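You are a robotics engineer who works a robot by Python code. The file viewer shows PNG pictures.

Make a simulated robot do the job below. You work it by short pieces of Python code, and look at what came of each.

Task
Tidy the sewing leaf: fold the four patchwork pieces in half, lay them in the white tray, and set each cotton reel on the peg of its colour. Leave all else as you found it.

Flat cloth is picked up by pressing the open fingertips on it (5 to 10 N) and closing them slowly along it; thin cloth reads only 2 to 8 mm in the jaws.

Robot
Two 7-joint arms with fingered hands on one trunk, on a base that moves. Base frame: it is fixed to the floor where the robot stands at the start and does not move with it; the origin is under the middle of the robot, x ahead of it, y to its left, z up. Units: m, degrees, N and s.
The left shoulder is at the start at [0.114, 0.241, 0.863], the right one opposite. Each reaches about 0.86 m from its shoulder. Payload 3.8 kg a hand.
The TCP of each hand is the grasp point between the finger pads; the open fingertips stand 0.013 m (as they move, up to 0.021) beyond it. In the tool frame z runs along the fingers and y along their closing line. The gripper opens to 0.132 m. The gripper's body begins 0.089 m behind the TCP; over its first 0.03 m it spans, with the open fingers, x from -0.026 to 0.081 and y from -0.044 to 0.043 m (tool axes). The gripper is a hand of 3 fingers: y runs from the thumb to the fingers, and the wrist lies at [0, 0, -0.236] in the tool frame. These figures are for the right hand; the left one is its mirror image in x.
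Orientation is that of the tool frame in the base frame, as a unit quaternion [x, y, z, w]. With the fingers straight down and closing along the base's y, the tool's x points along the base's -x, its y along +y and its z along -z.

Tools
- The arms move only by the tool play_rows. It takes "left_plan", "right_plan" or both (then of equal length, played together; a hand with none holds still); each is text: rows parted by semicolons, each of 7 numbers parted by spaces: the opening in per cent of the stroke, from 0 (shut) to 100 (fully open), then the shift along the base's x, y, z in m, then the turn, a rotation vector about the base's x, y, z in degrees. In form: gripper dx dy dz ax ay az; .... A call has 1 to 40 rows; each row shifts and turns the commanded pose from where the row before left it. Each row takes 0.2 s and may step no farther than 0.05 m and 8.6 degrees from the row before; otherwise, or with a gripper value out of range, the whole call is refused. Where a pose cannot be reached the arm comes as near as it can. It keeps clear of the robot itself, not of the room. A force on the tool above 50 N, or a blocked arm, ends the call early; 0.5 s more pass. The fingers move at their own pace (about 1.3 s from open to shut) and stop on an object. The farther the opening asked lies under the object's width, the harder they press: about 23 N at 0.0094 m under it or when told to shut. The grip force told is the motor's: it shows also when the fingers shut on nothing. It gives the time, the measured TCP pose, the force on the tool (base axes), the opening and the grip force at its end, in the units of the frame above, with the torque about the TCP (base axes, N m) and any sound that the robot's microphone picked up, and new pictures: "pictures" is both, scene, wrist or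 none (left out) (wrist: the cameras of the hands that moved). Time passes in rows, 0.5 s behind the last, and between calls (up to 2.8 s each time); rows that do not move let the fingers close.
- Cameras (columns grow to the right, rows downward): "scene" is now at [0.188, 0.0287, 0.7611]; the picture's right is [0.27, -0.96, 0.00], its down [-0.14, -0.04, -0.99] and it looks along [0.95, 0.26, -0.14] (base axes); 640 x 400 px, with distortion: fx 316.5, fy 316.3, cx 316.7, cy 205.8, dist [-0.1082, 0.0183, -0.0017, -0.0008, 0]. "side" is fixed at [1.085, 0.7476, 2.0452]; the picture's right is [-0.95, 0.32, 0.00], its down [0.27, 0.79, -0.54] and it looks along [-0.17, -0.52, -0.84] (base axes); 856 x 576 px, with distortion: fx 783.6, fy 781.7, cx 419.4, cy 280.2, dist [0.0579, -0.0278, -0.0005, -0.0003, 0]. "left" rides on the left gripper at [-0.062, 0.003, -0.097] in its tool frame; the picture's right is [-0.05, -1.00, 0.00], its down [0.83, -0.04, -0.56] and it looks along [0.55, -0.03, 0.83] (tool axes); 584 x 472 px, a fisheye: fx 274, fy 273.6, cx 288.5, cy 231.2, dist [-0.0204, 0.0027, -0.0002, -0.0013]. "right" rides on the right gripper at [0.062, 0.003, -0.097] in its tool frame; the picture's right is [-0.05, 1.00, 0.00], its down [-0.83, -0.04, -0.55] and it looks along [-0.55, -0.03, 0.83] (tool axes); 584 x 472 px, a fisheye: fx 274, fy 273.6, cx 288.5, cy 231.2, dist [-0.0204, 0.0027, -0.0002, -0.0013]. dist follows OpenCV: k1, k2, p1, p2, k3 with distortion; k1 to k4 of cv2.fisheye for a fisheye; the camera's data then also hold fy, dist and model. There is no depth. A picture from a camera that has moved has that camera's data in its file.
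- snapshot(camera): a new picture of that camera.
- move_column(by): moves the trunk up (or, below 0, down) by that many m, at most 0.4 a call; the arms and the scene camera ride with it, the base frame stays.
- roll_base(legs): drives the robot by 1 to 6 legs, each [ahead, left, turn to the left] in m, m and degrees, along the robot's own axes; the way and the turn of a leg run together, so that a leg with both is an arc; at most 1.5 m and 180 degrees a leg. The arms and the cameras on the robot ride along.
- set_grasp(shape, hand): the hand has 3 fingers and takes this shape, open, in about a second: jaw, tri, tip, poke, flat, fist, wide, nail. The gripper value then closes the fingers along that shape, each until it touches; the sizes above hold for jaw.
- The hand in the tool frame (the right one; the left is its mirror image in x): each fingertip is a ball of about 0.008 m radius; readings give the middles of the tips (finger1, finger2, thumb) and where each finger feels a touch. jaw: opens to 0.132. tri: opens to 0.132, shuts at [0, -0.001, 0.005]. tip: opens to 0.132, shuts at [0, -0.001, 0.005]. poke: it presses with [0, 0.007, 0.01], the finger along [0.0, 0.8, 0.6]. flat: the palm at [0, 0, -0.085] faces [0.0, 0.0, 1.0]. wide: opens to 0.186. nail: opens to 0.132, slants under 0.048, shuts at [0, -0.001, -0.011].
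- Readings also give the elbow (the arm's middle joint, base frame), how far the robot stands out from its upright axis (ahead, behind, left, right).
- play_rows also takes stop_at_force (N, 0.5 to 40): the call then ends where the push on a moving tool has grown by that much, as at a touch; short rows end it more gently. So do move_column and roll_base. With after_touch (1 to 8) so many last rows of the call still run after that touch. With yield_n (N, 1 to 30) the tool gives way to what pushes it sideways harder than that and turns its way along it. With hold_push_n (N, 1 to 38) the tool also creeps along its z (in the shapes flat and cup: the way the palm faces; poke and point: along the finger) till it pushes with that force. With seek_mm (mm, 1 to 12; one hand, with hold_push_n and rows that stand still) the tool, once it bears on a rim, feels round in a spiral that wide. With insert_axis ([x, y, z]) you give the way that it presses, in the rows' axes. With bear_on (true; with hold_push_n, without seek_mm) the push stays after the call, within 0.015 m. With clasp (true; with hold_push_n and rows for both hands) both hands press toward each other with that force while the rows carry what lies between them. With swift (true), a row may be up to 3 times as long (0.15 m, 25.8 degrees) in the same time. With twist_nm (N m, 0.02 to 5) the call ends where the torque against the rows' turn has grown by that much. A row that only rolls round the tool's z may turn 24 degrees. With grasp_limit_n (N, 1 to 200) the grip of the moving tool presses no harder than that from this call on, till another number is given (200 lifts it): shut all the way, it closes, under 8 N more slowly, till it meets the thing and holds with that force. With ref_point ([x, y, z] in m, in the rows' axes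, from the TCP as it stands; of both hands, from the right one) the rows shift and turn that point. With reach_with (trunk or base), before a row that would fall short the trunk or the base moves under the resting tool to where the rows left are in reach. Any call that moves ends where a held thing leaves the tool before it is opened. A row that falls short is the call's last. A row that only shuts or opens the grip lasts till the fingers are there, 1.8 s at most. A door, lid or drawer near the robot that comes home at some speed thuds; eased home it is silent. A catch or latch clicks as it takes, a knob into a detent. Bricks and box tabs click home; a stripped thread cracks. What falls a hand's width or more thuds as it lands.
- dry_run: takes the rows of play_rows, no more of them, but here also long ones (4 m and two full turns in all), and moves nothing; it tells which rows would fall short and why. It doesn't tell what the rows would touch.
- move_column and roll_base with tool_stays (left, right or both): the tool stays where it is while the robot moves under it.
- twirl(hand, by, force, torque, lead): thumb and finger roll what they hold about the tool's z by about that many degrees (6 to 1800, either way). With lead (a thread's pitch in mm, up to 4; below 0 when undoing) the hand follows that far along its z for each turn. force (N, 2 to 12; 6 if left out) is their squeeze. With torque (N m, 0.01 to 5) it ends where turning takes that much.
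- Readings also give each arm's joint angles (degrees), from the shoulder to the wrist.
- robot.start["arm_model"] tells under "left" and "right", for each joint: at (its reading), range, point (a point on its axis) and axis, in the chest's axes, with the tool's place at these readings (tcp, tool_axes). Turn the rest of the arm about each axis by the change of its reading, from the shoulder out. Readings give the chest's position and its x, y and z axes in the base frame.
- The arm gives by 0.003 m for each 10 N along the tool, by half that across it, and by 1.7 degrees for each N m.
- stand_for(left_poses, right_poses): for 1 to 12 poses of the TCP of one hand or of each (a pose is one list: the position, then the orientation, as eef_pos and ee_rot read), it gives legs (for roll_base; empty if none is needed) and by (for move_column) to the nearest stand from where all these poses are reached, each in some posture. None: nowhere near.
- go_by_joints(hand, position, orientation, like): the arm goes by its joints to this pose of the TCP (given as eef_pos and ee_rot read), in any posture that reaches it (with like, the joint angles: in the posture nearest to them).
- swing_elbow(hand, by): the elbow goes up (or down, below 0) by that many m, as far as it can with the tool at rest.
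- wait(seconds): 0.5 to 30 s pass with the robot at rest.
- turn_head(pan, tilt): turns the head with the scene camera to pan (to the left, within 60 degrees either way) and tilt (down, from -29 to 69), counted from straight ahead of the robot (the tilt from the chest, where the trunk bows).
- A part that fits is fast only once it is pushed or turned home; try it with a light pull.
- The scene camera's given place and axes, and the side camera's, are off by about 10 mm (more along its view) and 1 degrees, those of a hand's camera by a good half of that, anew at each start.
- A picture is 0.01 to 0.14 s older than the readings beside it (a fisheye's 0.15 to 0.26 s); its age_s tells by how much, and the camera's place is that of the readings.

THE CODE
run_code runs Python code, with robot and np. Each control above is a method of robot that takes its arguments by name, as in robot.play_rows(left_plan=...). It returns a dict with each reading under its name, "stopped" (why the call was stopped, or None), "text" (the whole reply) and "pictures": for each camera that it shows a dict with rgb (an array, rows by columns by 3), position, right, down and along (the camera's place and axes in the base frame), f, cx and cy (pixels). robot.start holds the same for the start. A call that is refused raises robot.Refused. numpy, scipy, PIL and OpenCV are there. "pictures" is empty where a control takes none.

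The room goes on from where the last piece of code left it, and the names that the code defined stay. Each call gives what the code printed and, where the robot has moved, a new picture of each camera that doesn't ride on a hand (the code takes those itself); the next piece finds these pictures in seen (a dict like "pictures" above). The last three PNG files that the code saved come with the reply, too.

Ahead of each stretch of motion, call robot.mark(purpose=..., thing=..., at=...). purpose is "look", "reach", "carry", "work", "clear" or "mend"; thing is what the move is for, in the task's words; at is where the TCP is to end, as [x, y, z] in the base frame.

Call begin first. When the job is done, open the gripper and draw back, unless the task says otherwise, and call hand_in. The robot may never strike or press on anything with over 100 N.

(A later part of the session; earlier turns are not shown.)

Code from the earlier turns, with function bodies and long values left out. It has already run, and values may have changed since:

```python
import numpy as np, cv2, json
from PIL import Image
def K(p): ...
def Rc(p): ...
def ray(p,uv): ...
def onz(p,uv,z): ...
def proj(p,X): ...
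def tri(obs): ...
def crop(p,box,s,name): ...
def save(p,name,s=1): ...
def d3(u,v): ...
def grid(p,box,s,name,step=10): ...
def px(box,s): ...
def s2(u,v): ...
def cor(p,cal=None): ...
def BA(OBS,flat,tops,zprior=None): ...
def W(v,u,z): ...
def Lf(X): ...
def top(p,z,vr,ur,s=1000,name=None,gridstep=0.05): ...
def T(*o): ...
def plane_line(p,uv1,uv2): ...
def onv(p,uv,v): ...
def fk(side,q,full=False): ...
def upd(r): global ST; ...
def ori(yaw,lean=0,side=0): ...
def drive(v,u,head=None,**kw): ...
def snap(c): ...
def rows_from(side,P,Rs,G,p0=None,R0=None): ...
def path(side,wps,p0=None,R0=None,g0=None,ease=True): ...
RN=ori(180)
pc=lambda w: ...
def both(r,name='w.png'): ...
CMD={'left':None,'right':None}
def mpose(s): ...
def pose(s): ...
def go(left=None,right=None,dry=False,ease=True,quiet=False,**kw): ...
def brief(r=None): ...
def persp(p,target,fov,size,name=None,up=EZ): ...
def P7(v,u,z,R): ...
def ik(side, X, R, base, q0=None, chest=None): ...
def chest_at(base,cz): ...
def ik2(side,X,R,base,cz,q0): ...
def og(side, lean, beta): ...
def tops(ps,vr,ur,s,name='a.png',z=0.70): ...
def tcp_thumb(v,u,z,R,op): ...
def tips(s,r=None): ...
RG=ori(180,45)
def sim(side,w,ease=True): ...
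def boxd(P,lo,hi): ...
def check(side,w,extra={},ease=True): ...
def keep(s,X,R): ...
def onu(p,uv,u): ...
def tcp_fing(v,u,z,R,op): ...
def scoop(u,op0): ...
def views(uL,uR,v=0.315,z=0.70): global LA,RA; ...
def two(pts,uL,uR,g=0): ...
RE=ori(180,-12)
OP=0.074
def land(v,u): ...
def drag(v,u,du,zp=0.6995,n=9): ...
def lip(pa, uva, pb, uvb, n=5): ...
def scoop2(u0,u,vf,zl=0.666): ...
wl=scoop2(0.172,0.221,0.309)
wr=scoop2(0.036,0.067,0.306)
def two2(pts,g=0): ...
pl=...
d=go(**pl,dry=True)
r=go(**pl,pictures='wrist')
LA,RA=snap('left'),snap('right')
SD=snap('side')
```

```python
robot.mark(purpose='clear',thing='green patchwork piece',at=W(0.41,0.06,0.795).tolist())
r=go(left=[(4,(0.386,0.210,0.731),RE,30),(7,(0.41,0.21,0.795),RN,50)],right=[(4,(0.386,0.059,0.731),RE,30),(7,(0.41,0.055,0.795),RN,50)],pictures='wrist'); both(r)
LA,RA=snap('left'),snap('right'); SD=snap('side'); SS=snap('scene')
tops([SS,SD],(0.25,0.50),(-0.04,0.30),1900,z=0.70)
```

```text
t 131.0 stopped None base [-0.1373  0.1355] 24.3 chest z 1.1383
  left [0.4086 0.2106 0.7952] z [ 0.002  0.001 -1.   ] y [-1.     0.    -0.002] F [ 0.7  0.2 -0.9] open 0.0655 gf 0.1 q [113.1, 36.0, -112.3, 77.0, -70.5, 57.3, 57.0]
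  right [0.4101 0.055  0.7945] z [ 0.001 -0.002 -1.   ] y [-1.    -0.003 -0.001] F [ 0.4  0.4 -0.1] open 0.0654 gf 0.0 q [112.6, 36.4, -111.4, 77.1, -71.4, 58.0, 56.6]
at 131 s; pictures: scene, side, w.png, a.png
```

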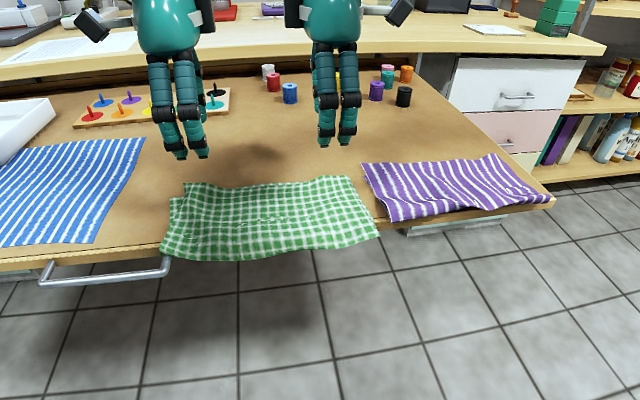

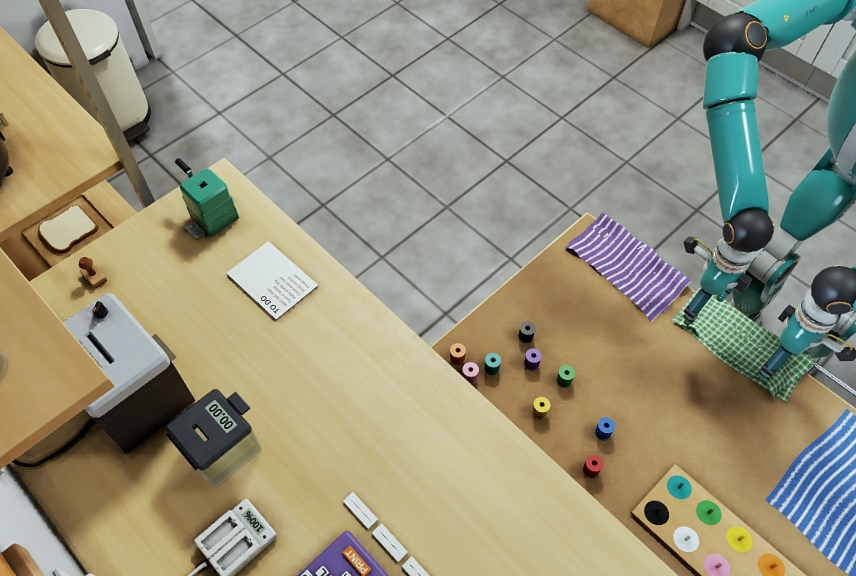

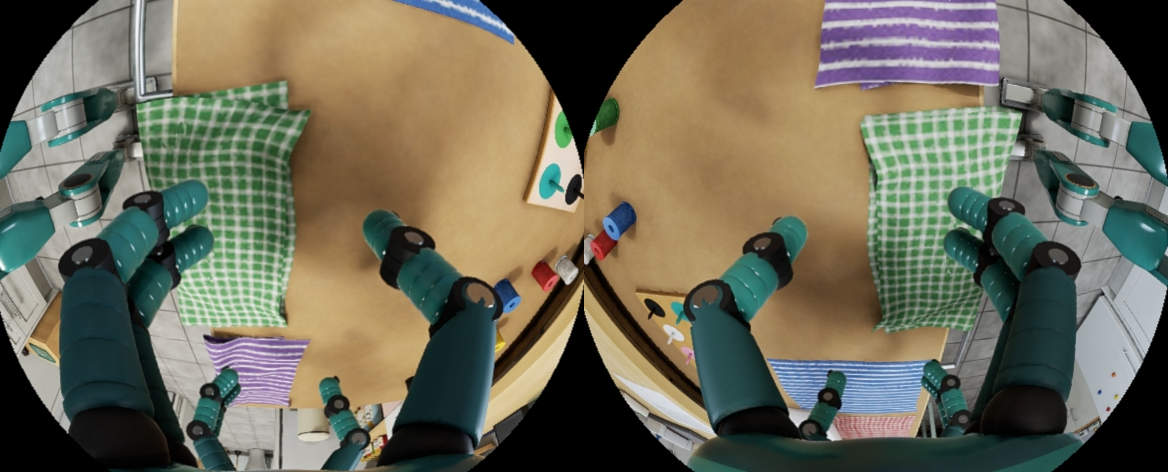

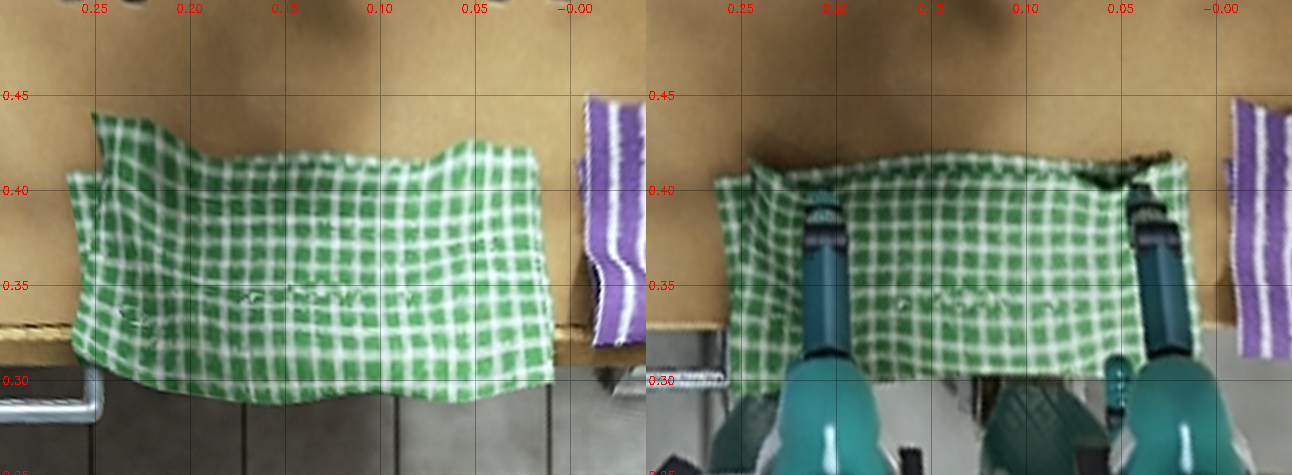

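```python
robot.mark(purpose='reach',thing='white tray',at=W(0.53,0.68,0.795).tolist())
drive(-0.01,0.61); CMD.update(left=None,right=None); brief()
upd(robot.turn_head(pan=5,tilt=42))
LA,RA=snap('left'),snap('right'); SS=snap('scene')
both({'pictures':{'left':LA,'right':RA}})
tops([SS],(0.26,0.9),(0.25,1.0),1500,z=0.6975)
```

```text
t 135.7 stopped None base [-0.0135  0.6032] 25.0 chest z 1.1392
  left [0.5309 0.6818 0.7949] z [ 0.001  0.003 -1.   ] y [-1.    -0.012 -0.001] F [-0.2 -0.5  0.1] open 0.0656 gf 0.1 q [113.0, 35.8, -112.3, 76.8, -70.5, 57.4, 56.9]
  right [0.5324 0.5265 0.7955] z [ 0.001 -0.002 -1.   ] y [-1.    -0.014 -0.001] F [-0.2 -0.7  0.4] open 0.0654 gf 0.0 q [112.6, 36.4, -111.4, 76.9, -71.3, 58.0, 56.5]
at 137 s; pictures: scene, side, w.png, a.png
```

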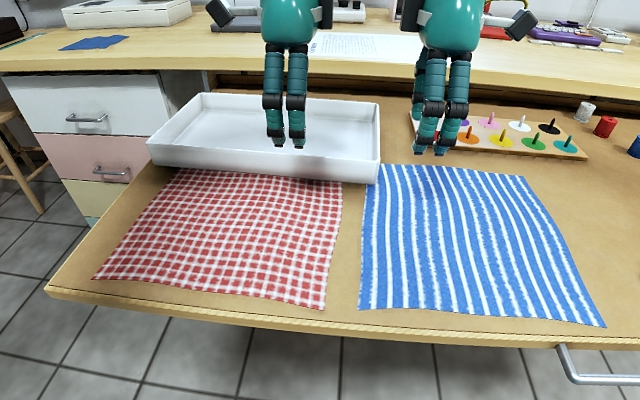

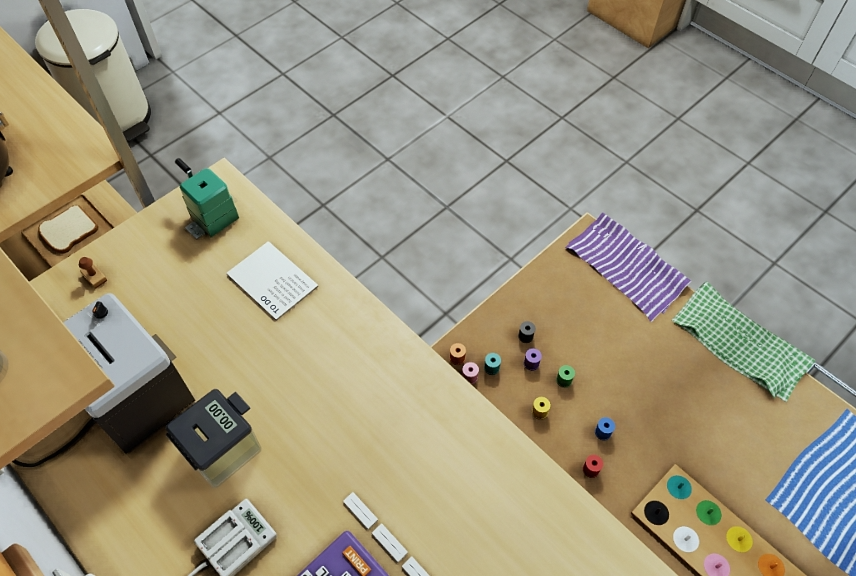

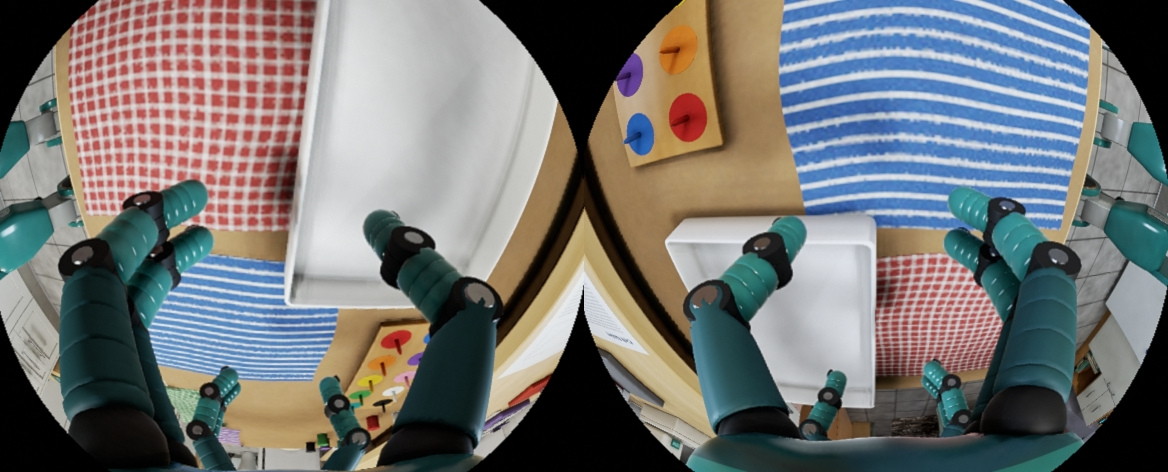

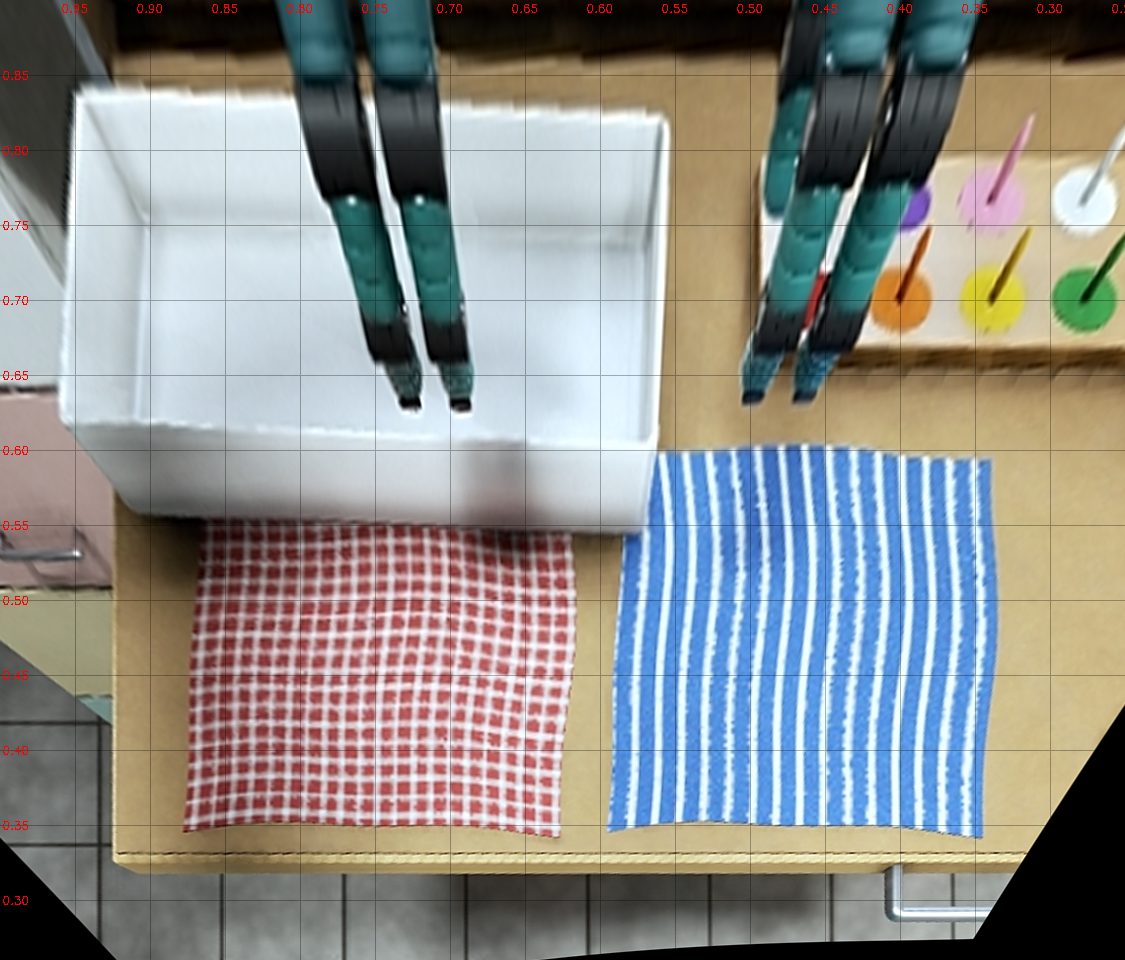

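```python
TRAY0=(SS,LA,RA)
crop(SS,(130,80,400,200),4,'b.png')
print('NR top',T((SS,(376.5,162)),(LA,(289,304)),(RA,(288,246))))
print('FR top',T((SS,(377,104)),(RA,(84,240))))
print('NL top',T((SS,(148,143)),(RA,(288,405))))
Image.fromarray(np.vstack([np.hstack([top(p,0.736,(0.50,0.78),(0.53,0.95),1500) for p in ps]) for ps in ((SS,LA),(RA,RA))])).save('a.png')
```

```text
NR top (array([0.5359, 0.5761, 0.7418]), [array([-0.4, -0.9]), array([-1.8, -0.6]), array([-1.1, -1.4])])
FR top (array([0.7163, 0.5665, 0.7409]), [array([0.1, 0.2]), array([-0.2,  0.4])])
NL top (array([0.5505, 0.9008, 0.74  ]), [array([0.1, 0.3]), array([-0.1,  0.3])])
at 137 s; pictures: b.png, a.png
```

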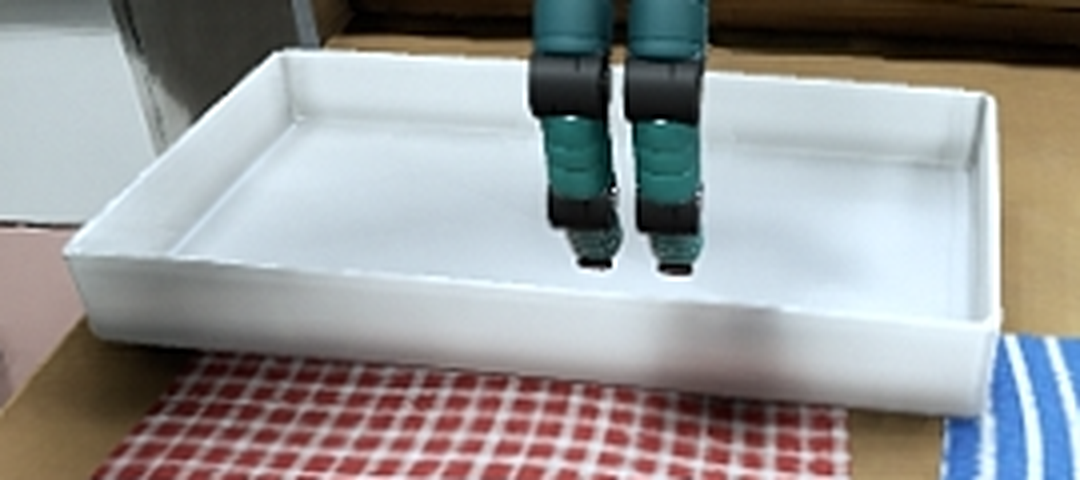

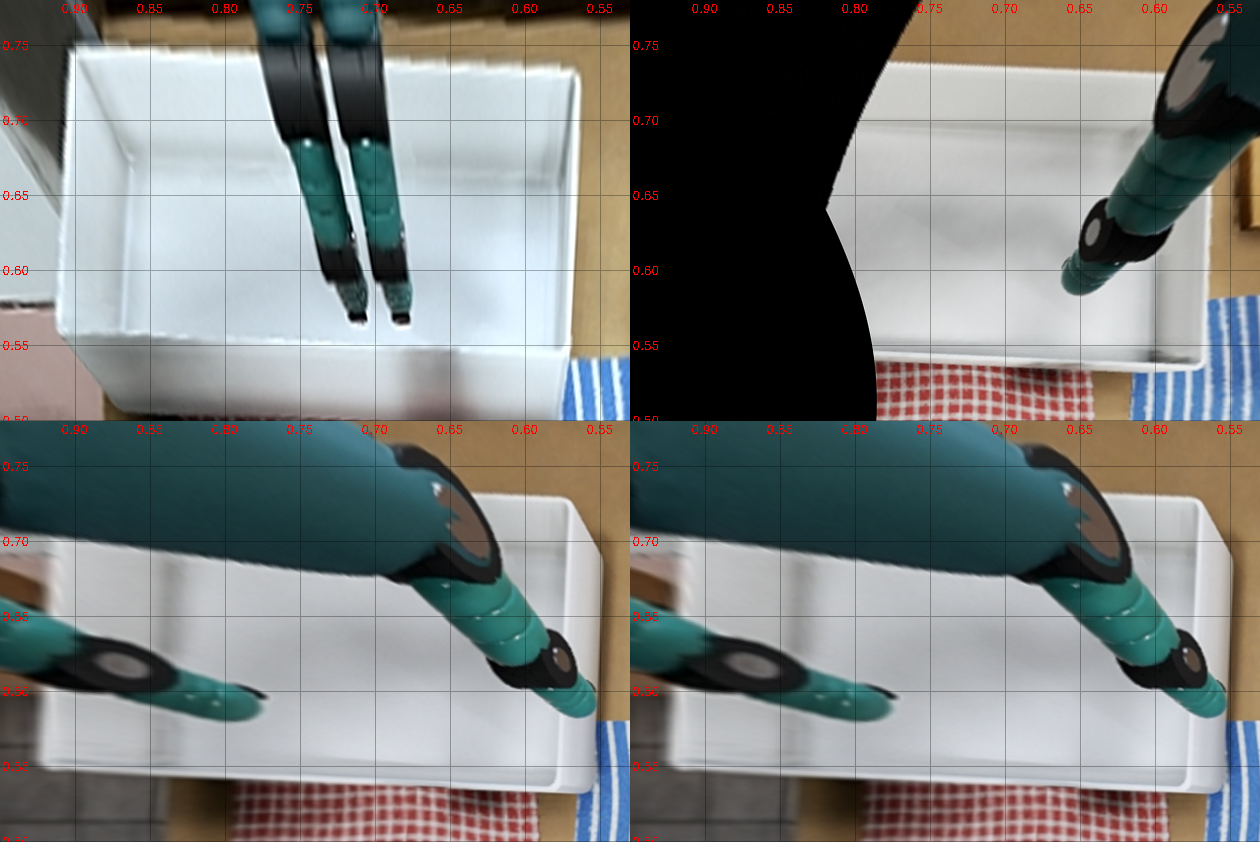

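```python
RT=ori(177.45,6)
w=[(5,(0.541,0.735,0.768),RT,pc(0.042)),(5,(0.543,0.738,0.731),RT,pc(0.036))]
go(left=w+[(3,(0.543,0.738,0.74),RT,0),(8,(0.609,0.738,0.74),RT,0)],dry=True)
robot.mark(purpose='reach',thing='white tray',at=W(0.543,0.738,0.731).tolist())
r=go(left=w,quiet=True)
r=go(left=[(1,None,None,0),(1,None,None,0)],grasp_limit_n=15,pictures='wrist'); both(r); print(tips('left'))
```

```text
DRY every row is in reach
t 141.2 stopped None base [-0.0134  0.6035] 25.0 chest z 1.1383
  left [0.5431 0.7367 0.7327] z [ 0.102  0.001 -0.995] y [-0.994  0.047 -0.102] F [ 0.   0.1 -0. ] open 0.0019 gf 15.2 q [107.2, 39.7, -116.9, 79.5, -81.6, 46.2, 57.0]
  right [0.5346 0.5265 0.7959] z [ 0.001 -0.002 -1.   ] y [-1.    -0.014 -0.001] F [ 0.1 -0.1 -0.1] open 0.0654 gf 0.0 q [112.6, 36.4, -111.4, 77.0, -71.3, 58.0, 56.5]
  > left_touch: [[-0.0121, 0.0011, 0.0047], [0.0106, -0.0001, 0.0052], [0.0009, -0.0035, 0.0034]]
[[0.5378 0.7489 0.7269]
 [0.5364 0.725  0.727 ]
 [0.5531 0.7368 0.7304]]
at 141 s; pictures: scene, side, w.png
```

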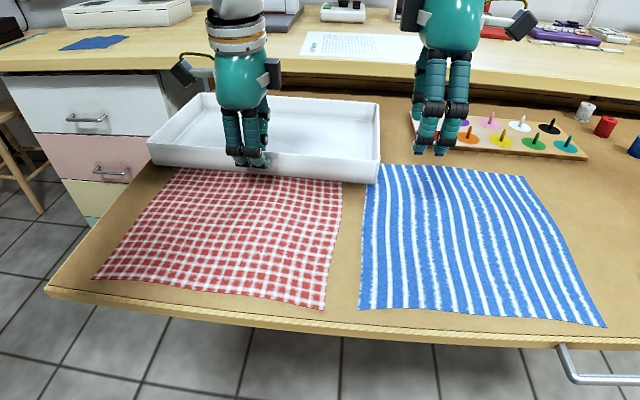

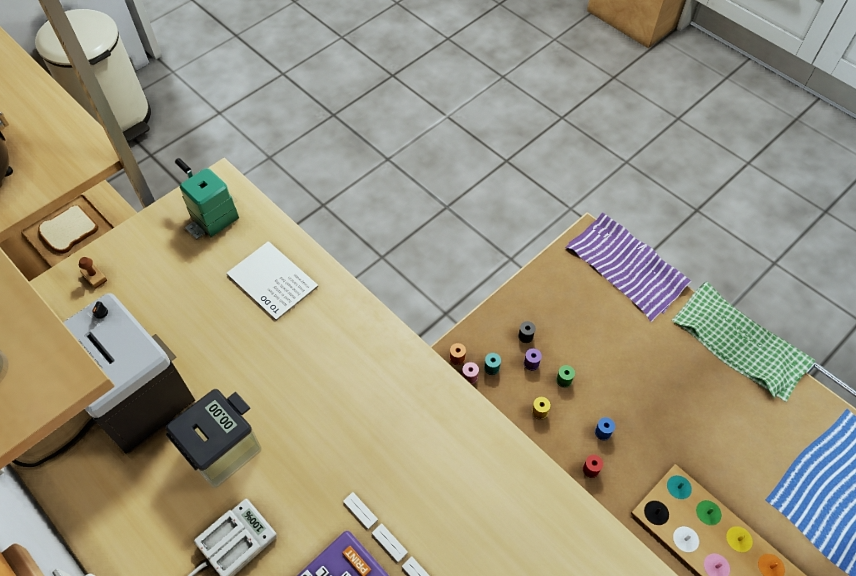

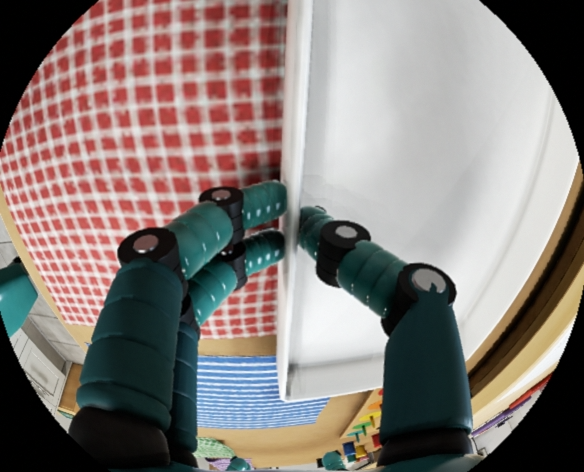

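```python
robot.mark(purpose='carry',thing='white tray',at=W(0.609,0.738,0.731).tolist())
r=go(left=[(3,(0.544,0.738,0.743),RT,0),(2,None,None,0)],stop_at_force=12,pictures='wrist'); both(r); print(r['left_moment'])
```

```text
t 142.3 stopped None base [-0.0134  0.6035] 25.0 chest z 1.1383
  left [0.5435 0.7369 0.7423] z [ 0.101 -0.001 -0.995] y [-0.994  0.047 -0.101] F [-0.2 -0.2 -1.3] open 0.0015 gf 15.4 q [108.4, 40.6, -116.5, 80.5, -81.0, 47.2, 56.7]
  right [0.5347 0.5265 0.7959] z [ 0.001 -0.002 -1.   ] y [-1.    -0.014 -0.001] F [ 0.7  0.1 -0.2] open 0.0654 gf 0.1 q [112.6, 36.4, -111.4, 77.0, -71.3, 58.0, 56.5]
  > left_touch: [[-0.0114, 0.0008, 0.0056], [0.011, 0.0007, 0.0063], [0.0001, -0.0046, 0.0037]]
[-0.02, 0.05, 0.01]
at 142 s; pictures: scene, side, w.png
```

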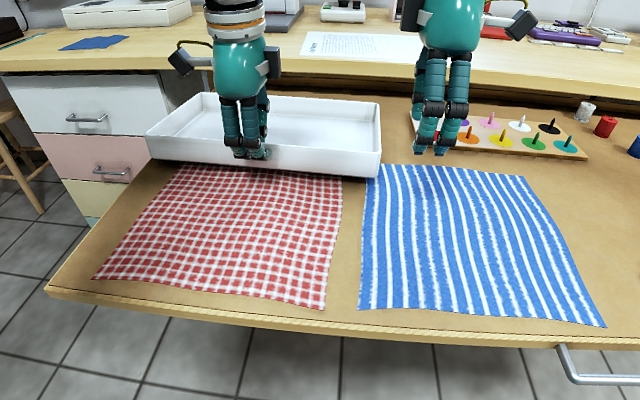

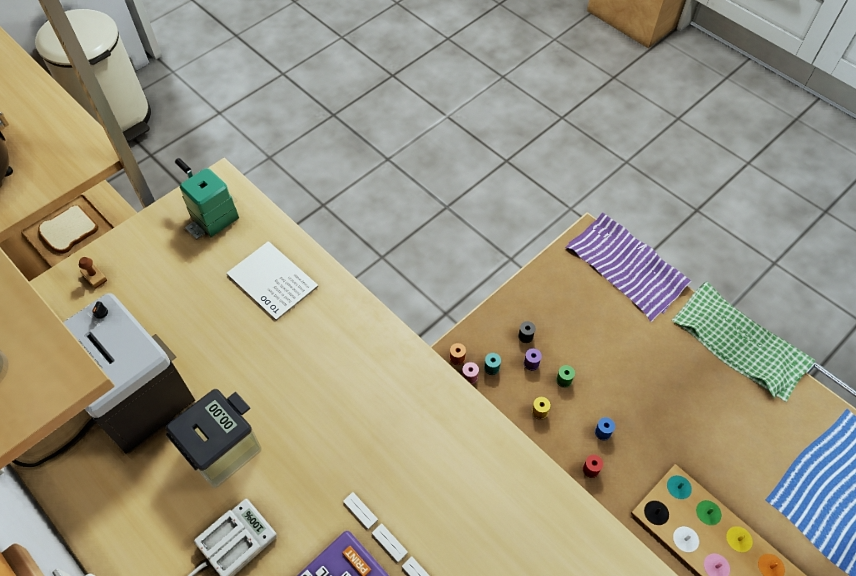

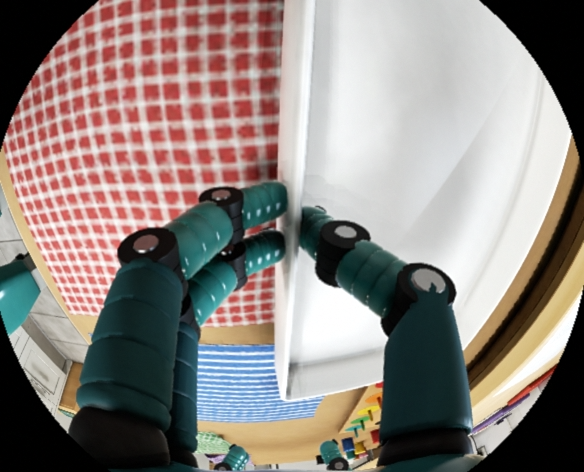

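```python
r=go(left=[(8,(0.608,0.738,0.743),RT,0),(4,(0.609,0.738,0.7305),RT,0)],pictures='wrist'); both(r)
SS=snap('scene'); tops([SS],(0.26,0.9),(0.25,1.0),1200,z=0.6975)
```

```text
t 145.2 stopped None base [-0.0134  0.6035] 25.0 chest z 1.1383
  left [0.6092 0.7392 0.732 ] z [ 0.102  0.001 -0.995] y [-0.994  0.047 -0.102] F [-0.9 -0.1 -0.5] open 0.0014 gf 15.0 q [101.9, 32.5, -110.2, 56.0, -73.4, 53.4, 39.0]
  right [0.5346 0.5265 0.7959] z [ 0.001 -0.002 -1.   ] y [-1.    -0.014 -0.001] F [-0.6 -0.7 -0.2] open 0.0654 gf 0.0 q [112.6, 36.4, -111.4, 77.0, -71.3, 58.0, 56.5]
  > left_touch: [[-0.0114, 0.0018, 0.0055], [0.0124, 0.001, 0.0047], [-0.0002, -0.0025, 0.0029]]
at 145 s; pictures: scene, side, w.png, a.png
```

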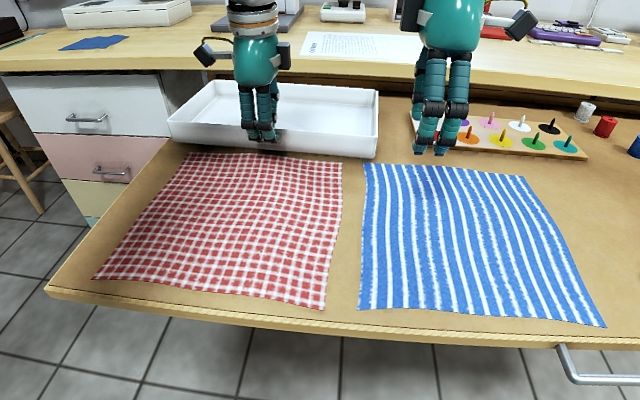

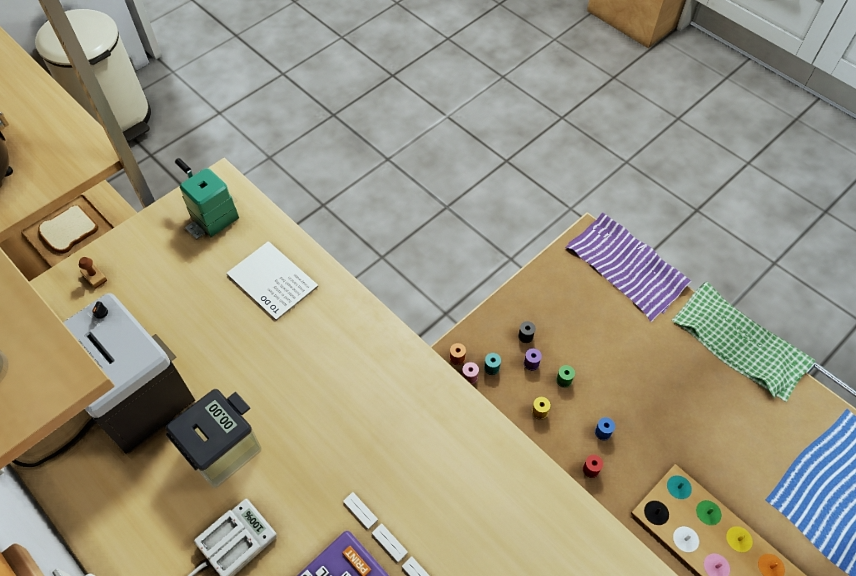

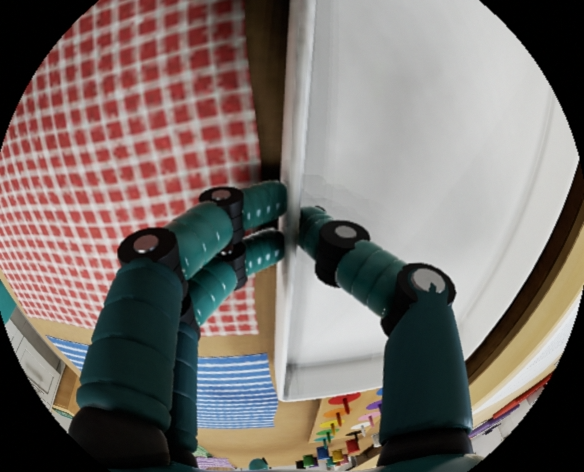

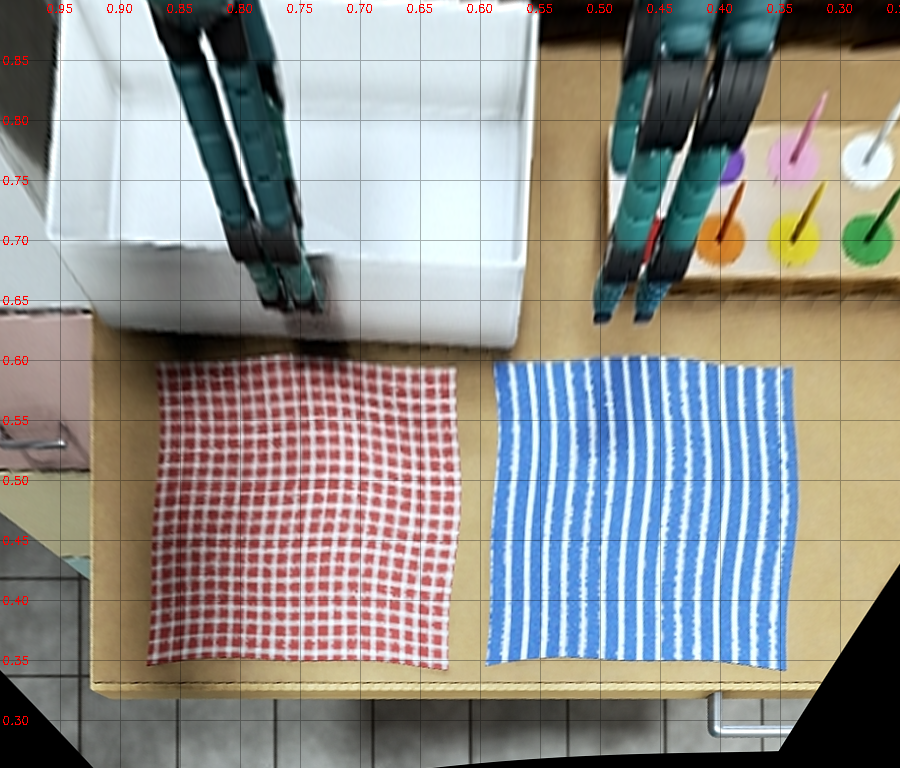

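```python
robot.mark(purpose='clear',thing='white tray',at=W(0.55,0.69,0.795).tolist())
r=go(left=[(2,(0.609,0.738,0.732),RT,pc(0.035)),(4,(0.60,0.735,0.775),RT,pc(0.05)),(5,(0.535,0.69,0.797),RN,pc(0.066))],grasp_limit_n=200,quiet=True)
robot.mark(purpose='reach',thing='red patchwork piece',at=W(0.41,0.85,0.795).tolist())
drive(-0.138,0.765); CMD.update(left=None,right=None); brief()
LA,RA=snap('left'),snap('right'); SS=snap('scene')
tops([LA,RA],(0.26,0.62),(0.55,0.97),1500,z=0.6975)
```

```text
t 150.6 stopped None base [-0.1394  0.7636] 24.6 chest z 1.1388
  left [0.4068 0.8524 0.7976] z [-0.003  0.001 -1.   ] y [-1.     0.007  0.003] F [-0.4 -0.1 -0.4] open 0.0652 gf 0.1 q [112.8, 37.2, -111.7, 77.3, -70.9, 58.0, 55.5]
  right [0.406  0.6874 0.7957] z [-0.001 -0.003 -1.   ] y [-1.    -0.004  0.001] F [ 0.1  0.4 -0.2] open 0.0654 gf 0.0 q [112.5, 36.3, -111.4, 76.9, -71.3, 58.0, 56.5]
at 151 s; pictures: scene, side, a.png
```

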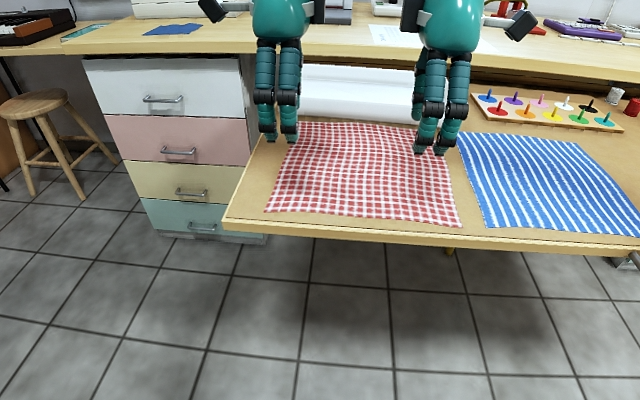

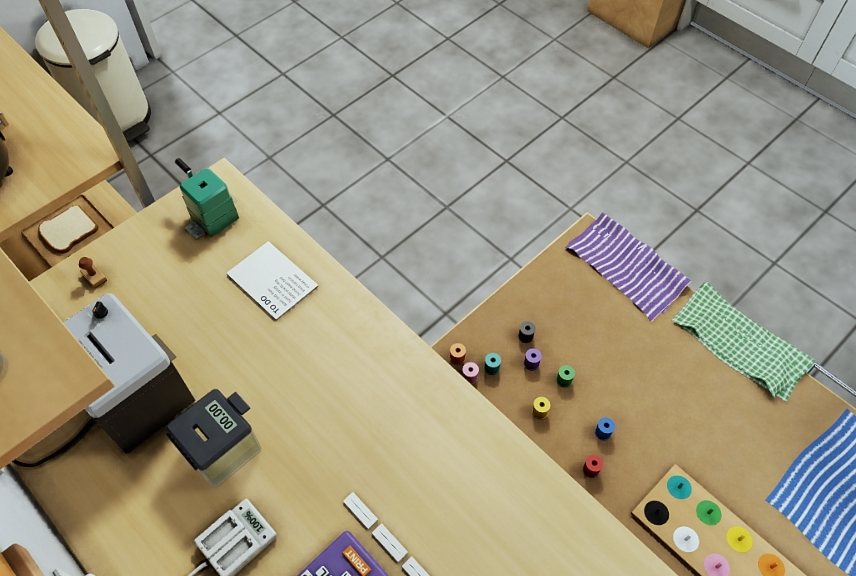

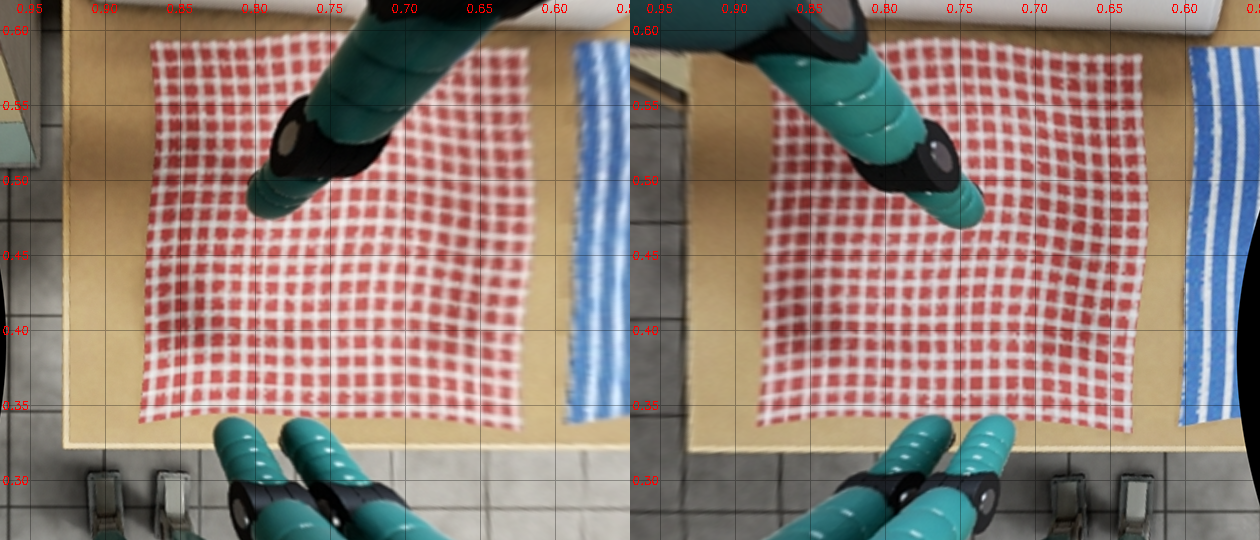

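```python
EDGE=0.320
wl=land(0.366,0.839); wr=land(0.361,0.671)
check('left',wl); check('right',wr)
d=go(left=wl,right=wr,dry=True); assert 'every row' in d['text']
robot.mark(purpose='reach',thing='red patchwork piece',at=W(*wr[-1][1]).tolist())
r=go(left=wl,right=wr,quiet=True)
wl=drag(0.366,0.839,0,zp=0.699,n=8); wr=drag(0.361,0.671,0,zp=0.699,n=8)
robot.mark(purpose='work',thing='red patchwork piece',at=W(*wr[-1][1]).tolist())
r=go(left=wl,right=wr,pictures='wrist'); both(r); print(tips('left'),tips('right'))
views(0.839,0.671)
```

```text
left rows 17 max step 0.015 6.7 {('fing', 'leaf'): (0.0104, 12), ('thumb', 'leaf'): (0.0046, 16)}
right rows 17 max step 0.015 6.7 {('fing', 'leaf'): (0.0154, 12), ('thumb', 'leaf'): (0.0046, 16)}
DRY every row is in reach
t 159.0 stopped None base [-0.1418  0.7626] 24.4 chest z 1.1383
  left [0.286  0.8366 0.6803] z [ 0.709 -0.001 -0.706] y [-0.706  0.006 -0.709] F [-0.   0.2  0.4] open 0.0733 gf 0.1 q [97.7, 22.3, -129.5, 112.7, -163.1, 81.4, 147.6]
  right [0.2858 0.669  0.6803] z [ 0.708  0.003 -0.707] y [-0.707  0.001 -0.708] F [-0.1 -0.   0.1] open 0.0727 gf 0.0 q [100.6, 21.9, -135.1, 114.3, -163.9, 79.6, 153.6]
[[0.2583 0.849  0.6454]
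 [0.2582 0.8247 0.6448]
 [0.3218 0.8366 0.71  ]] [[0.2579 0.6567 0.6459]
 [0.2576 0.6812 0.6455]
 [0.3206 0.669  0.71  ]]
at 159 s; pictures: scene, side, w.png, a.png
```

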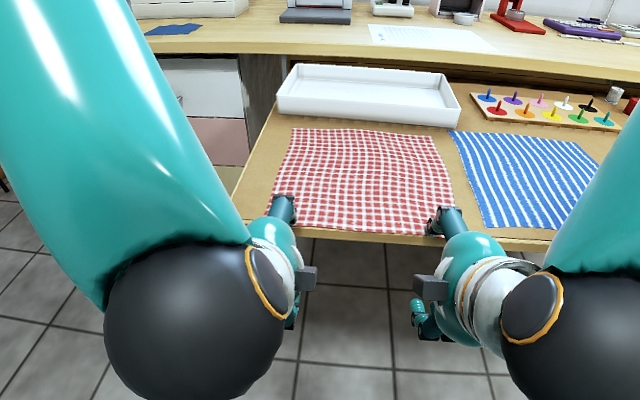

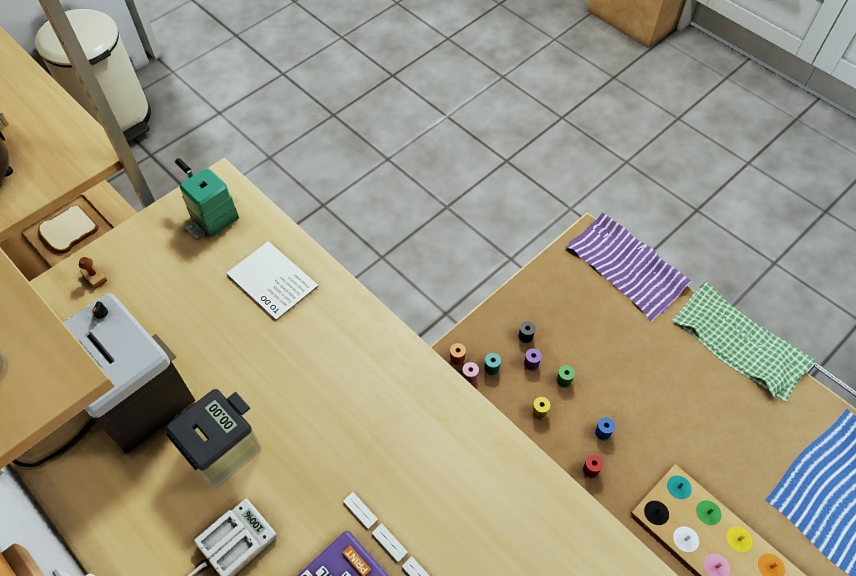

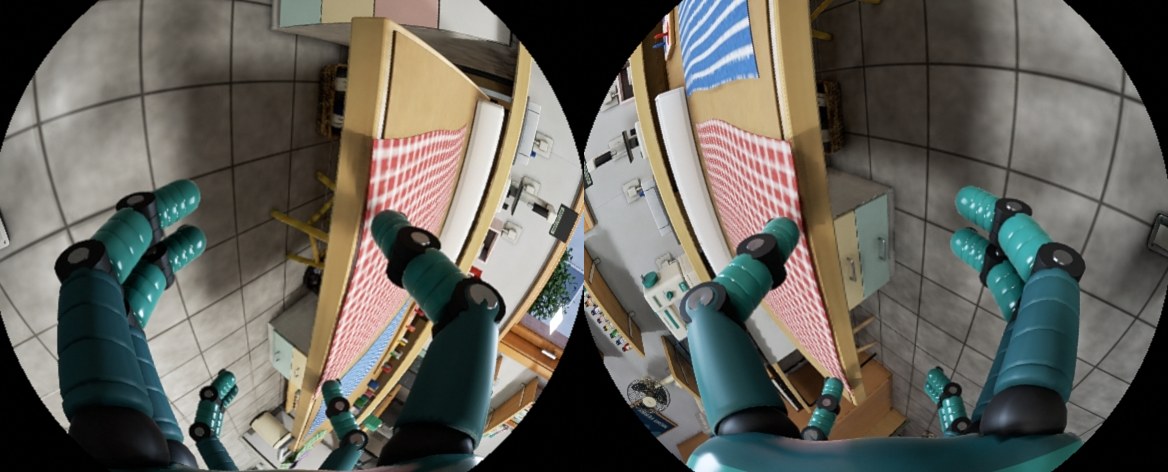

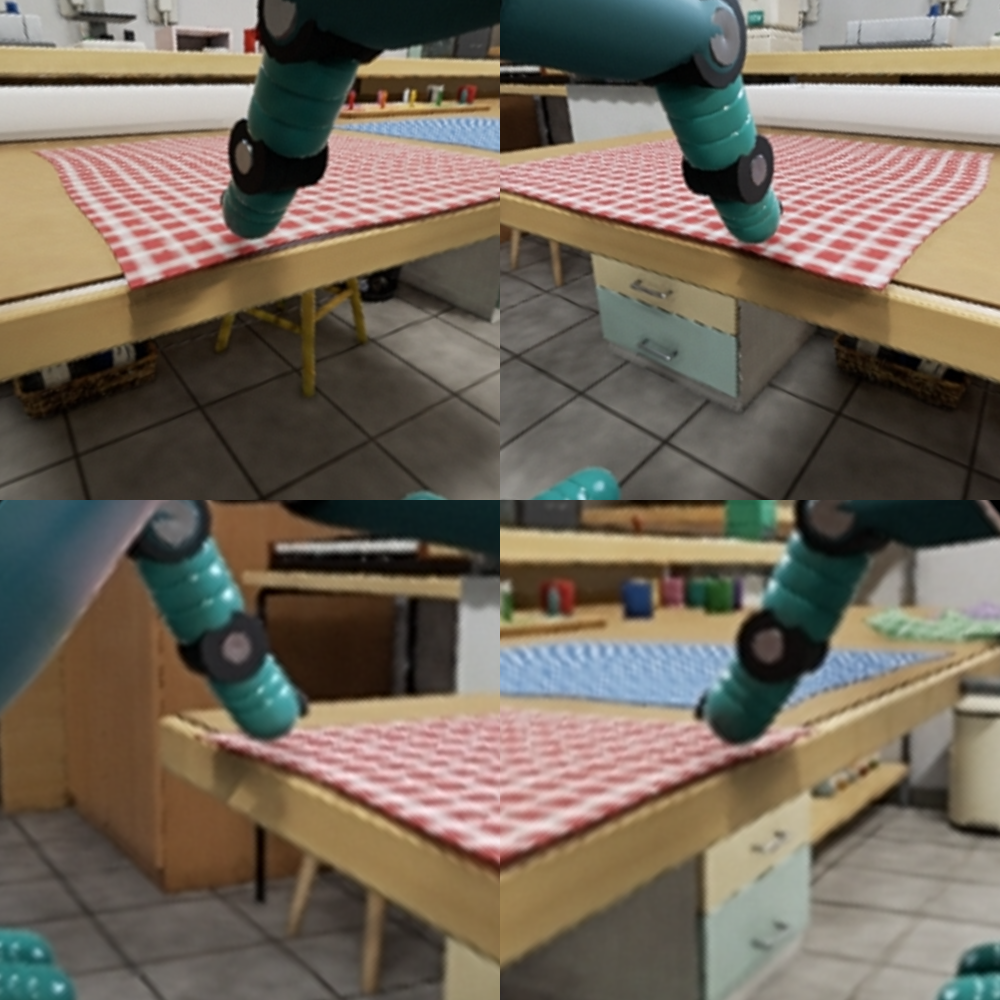

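```python
robot.mark(purpose='mend',thing='red patchwork piece',at=W(*tcp_thumb(0.35,0.671,0.70,RG,OP)).tolist())
def again(v,u,zp): return [(2,tcp_thumb(0.33,u,0.716,RG,OP),RG,None),(3,tcp_thumb(v,u,0.713,RG,OP),RG,None),(4,tcp_thumb(v,u,zp,RG,OP),RG,None),(2,None,None,None)]
r=go(left=again(0.353,0.839,0.697),right=again(0.352,0.671,0.697)); print(tips('left'),tips('right'))
keep('left',tcp_thumb(0.353,0.839,0.697,RG,OP),RG); keep('right',tcp_thumb(0.352,0.671,0.697,RG,OP),RG)
```

```text
t 161.7 stopped None base [-0.1418  0.7626] 24.4 chest z 1.1386
  left [0.3192 0.8363 0.6728] z [ 0.72  -0.001 -0.694] y [-0.694 -0.    -0.72 ] F [-1.   1.6  8. ] open 0.0745 gf 0.0 q [97.6, 22.5, -129.7, 106.5, -163.4, 76.0, 146.2]
  right [0.3185 0.6725 0.6719] z [ 0.724 -0.001 -0.69 ] y [-0.69   0.002 -0.724] F [-3.7 -1.6 10.6] open 0.0754 gf 0.0 q [100.3, 22.0, -135.3, 108.3, -164.3, 75.0, 152.4]
  > right_touch: [-, -, [0.0001, -0.0444, 0.0102]]
[[0.292  0.8484 0.6373]
 [0.292  0.8241 0.6369]
 [0.3567 0.8357 0.7067]] [[0.2914 0.6602 0.6369]
 [0.2911 0.6847 0.6364]
 [0.356  0.6718 0.7061]]
at 162 s; pictures: scene, side
```

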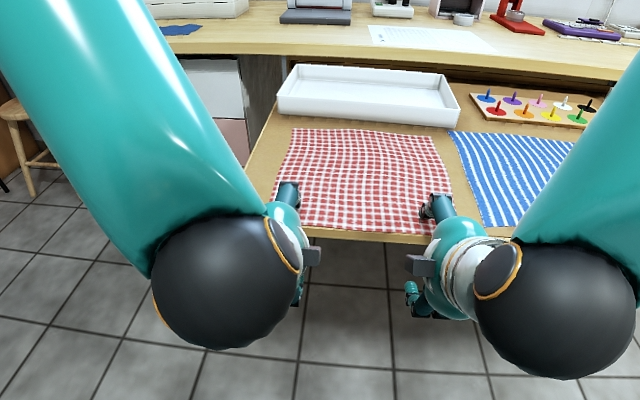

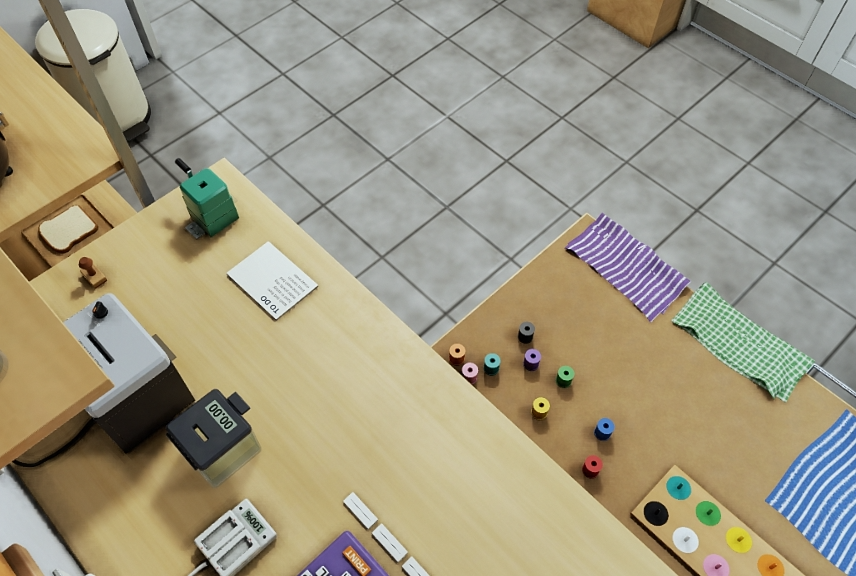

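```python
robot.mark(purpose='work',thing='red patchwork piece',at=W(*tcp_thumb(0.322,0.671,0.708,RG,OP)).tolist())
def dr(u,zp,n,vend=0.323): return [(n,tcp_thumb(vend,u,zp,RG,OP),RG,None),(1,None,None,None),(3,tcp_thumb(vend+0.001,u,0.709,RG,OP),RG,None)]
r=go(left=dr(0.839,0.697,9),right=dr(0.671,0.698,9),pictures='wrist'); both(r); print(tips('left'),tips('right'))
views(0.839,0.671)
```

```text
t 164.8 stopped None base [-0.1419  0.7626] 24.3 chest z 1.1386
  left [0.2903 0.8359 0.6807] z [ 0.711 -0.001 -0.703] y [-0.703  0.004 -0.711] F [-1.   0.3  0.2] open 0.0638 gf 0.1 q [98.1, 22.4, -129.4, 112.3, -162.8, 80.7, 147.4]
  right [0.2892 0.6715 0.6823] z [ 0.709  0.    -0.705] y [-0.705 -0.001 -0.709] F [-0.4 -0.1 -0.9] open 0.0626 gf 0.0 q [100.7, 22.3, -134.7, 114.0, -163.9, 79.2, 153.0]
[[0.2626 0.8482 0.6457]
 [0.2626 0.8239 0.6452]
 [0.3177 0.8358 0.7042]] [[0.2615 0.6591 0.6479]
 [0.2611 0.6836 0.6473]
 [0.316  0.6709 0.7037]]
at 165 s; pictures: scene, side, w.png, a.png
```

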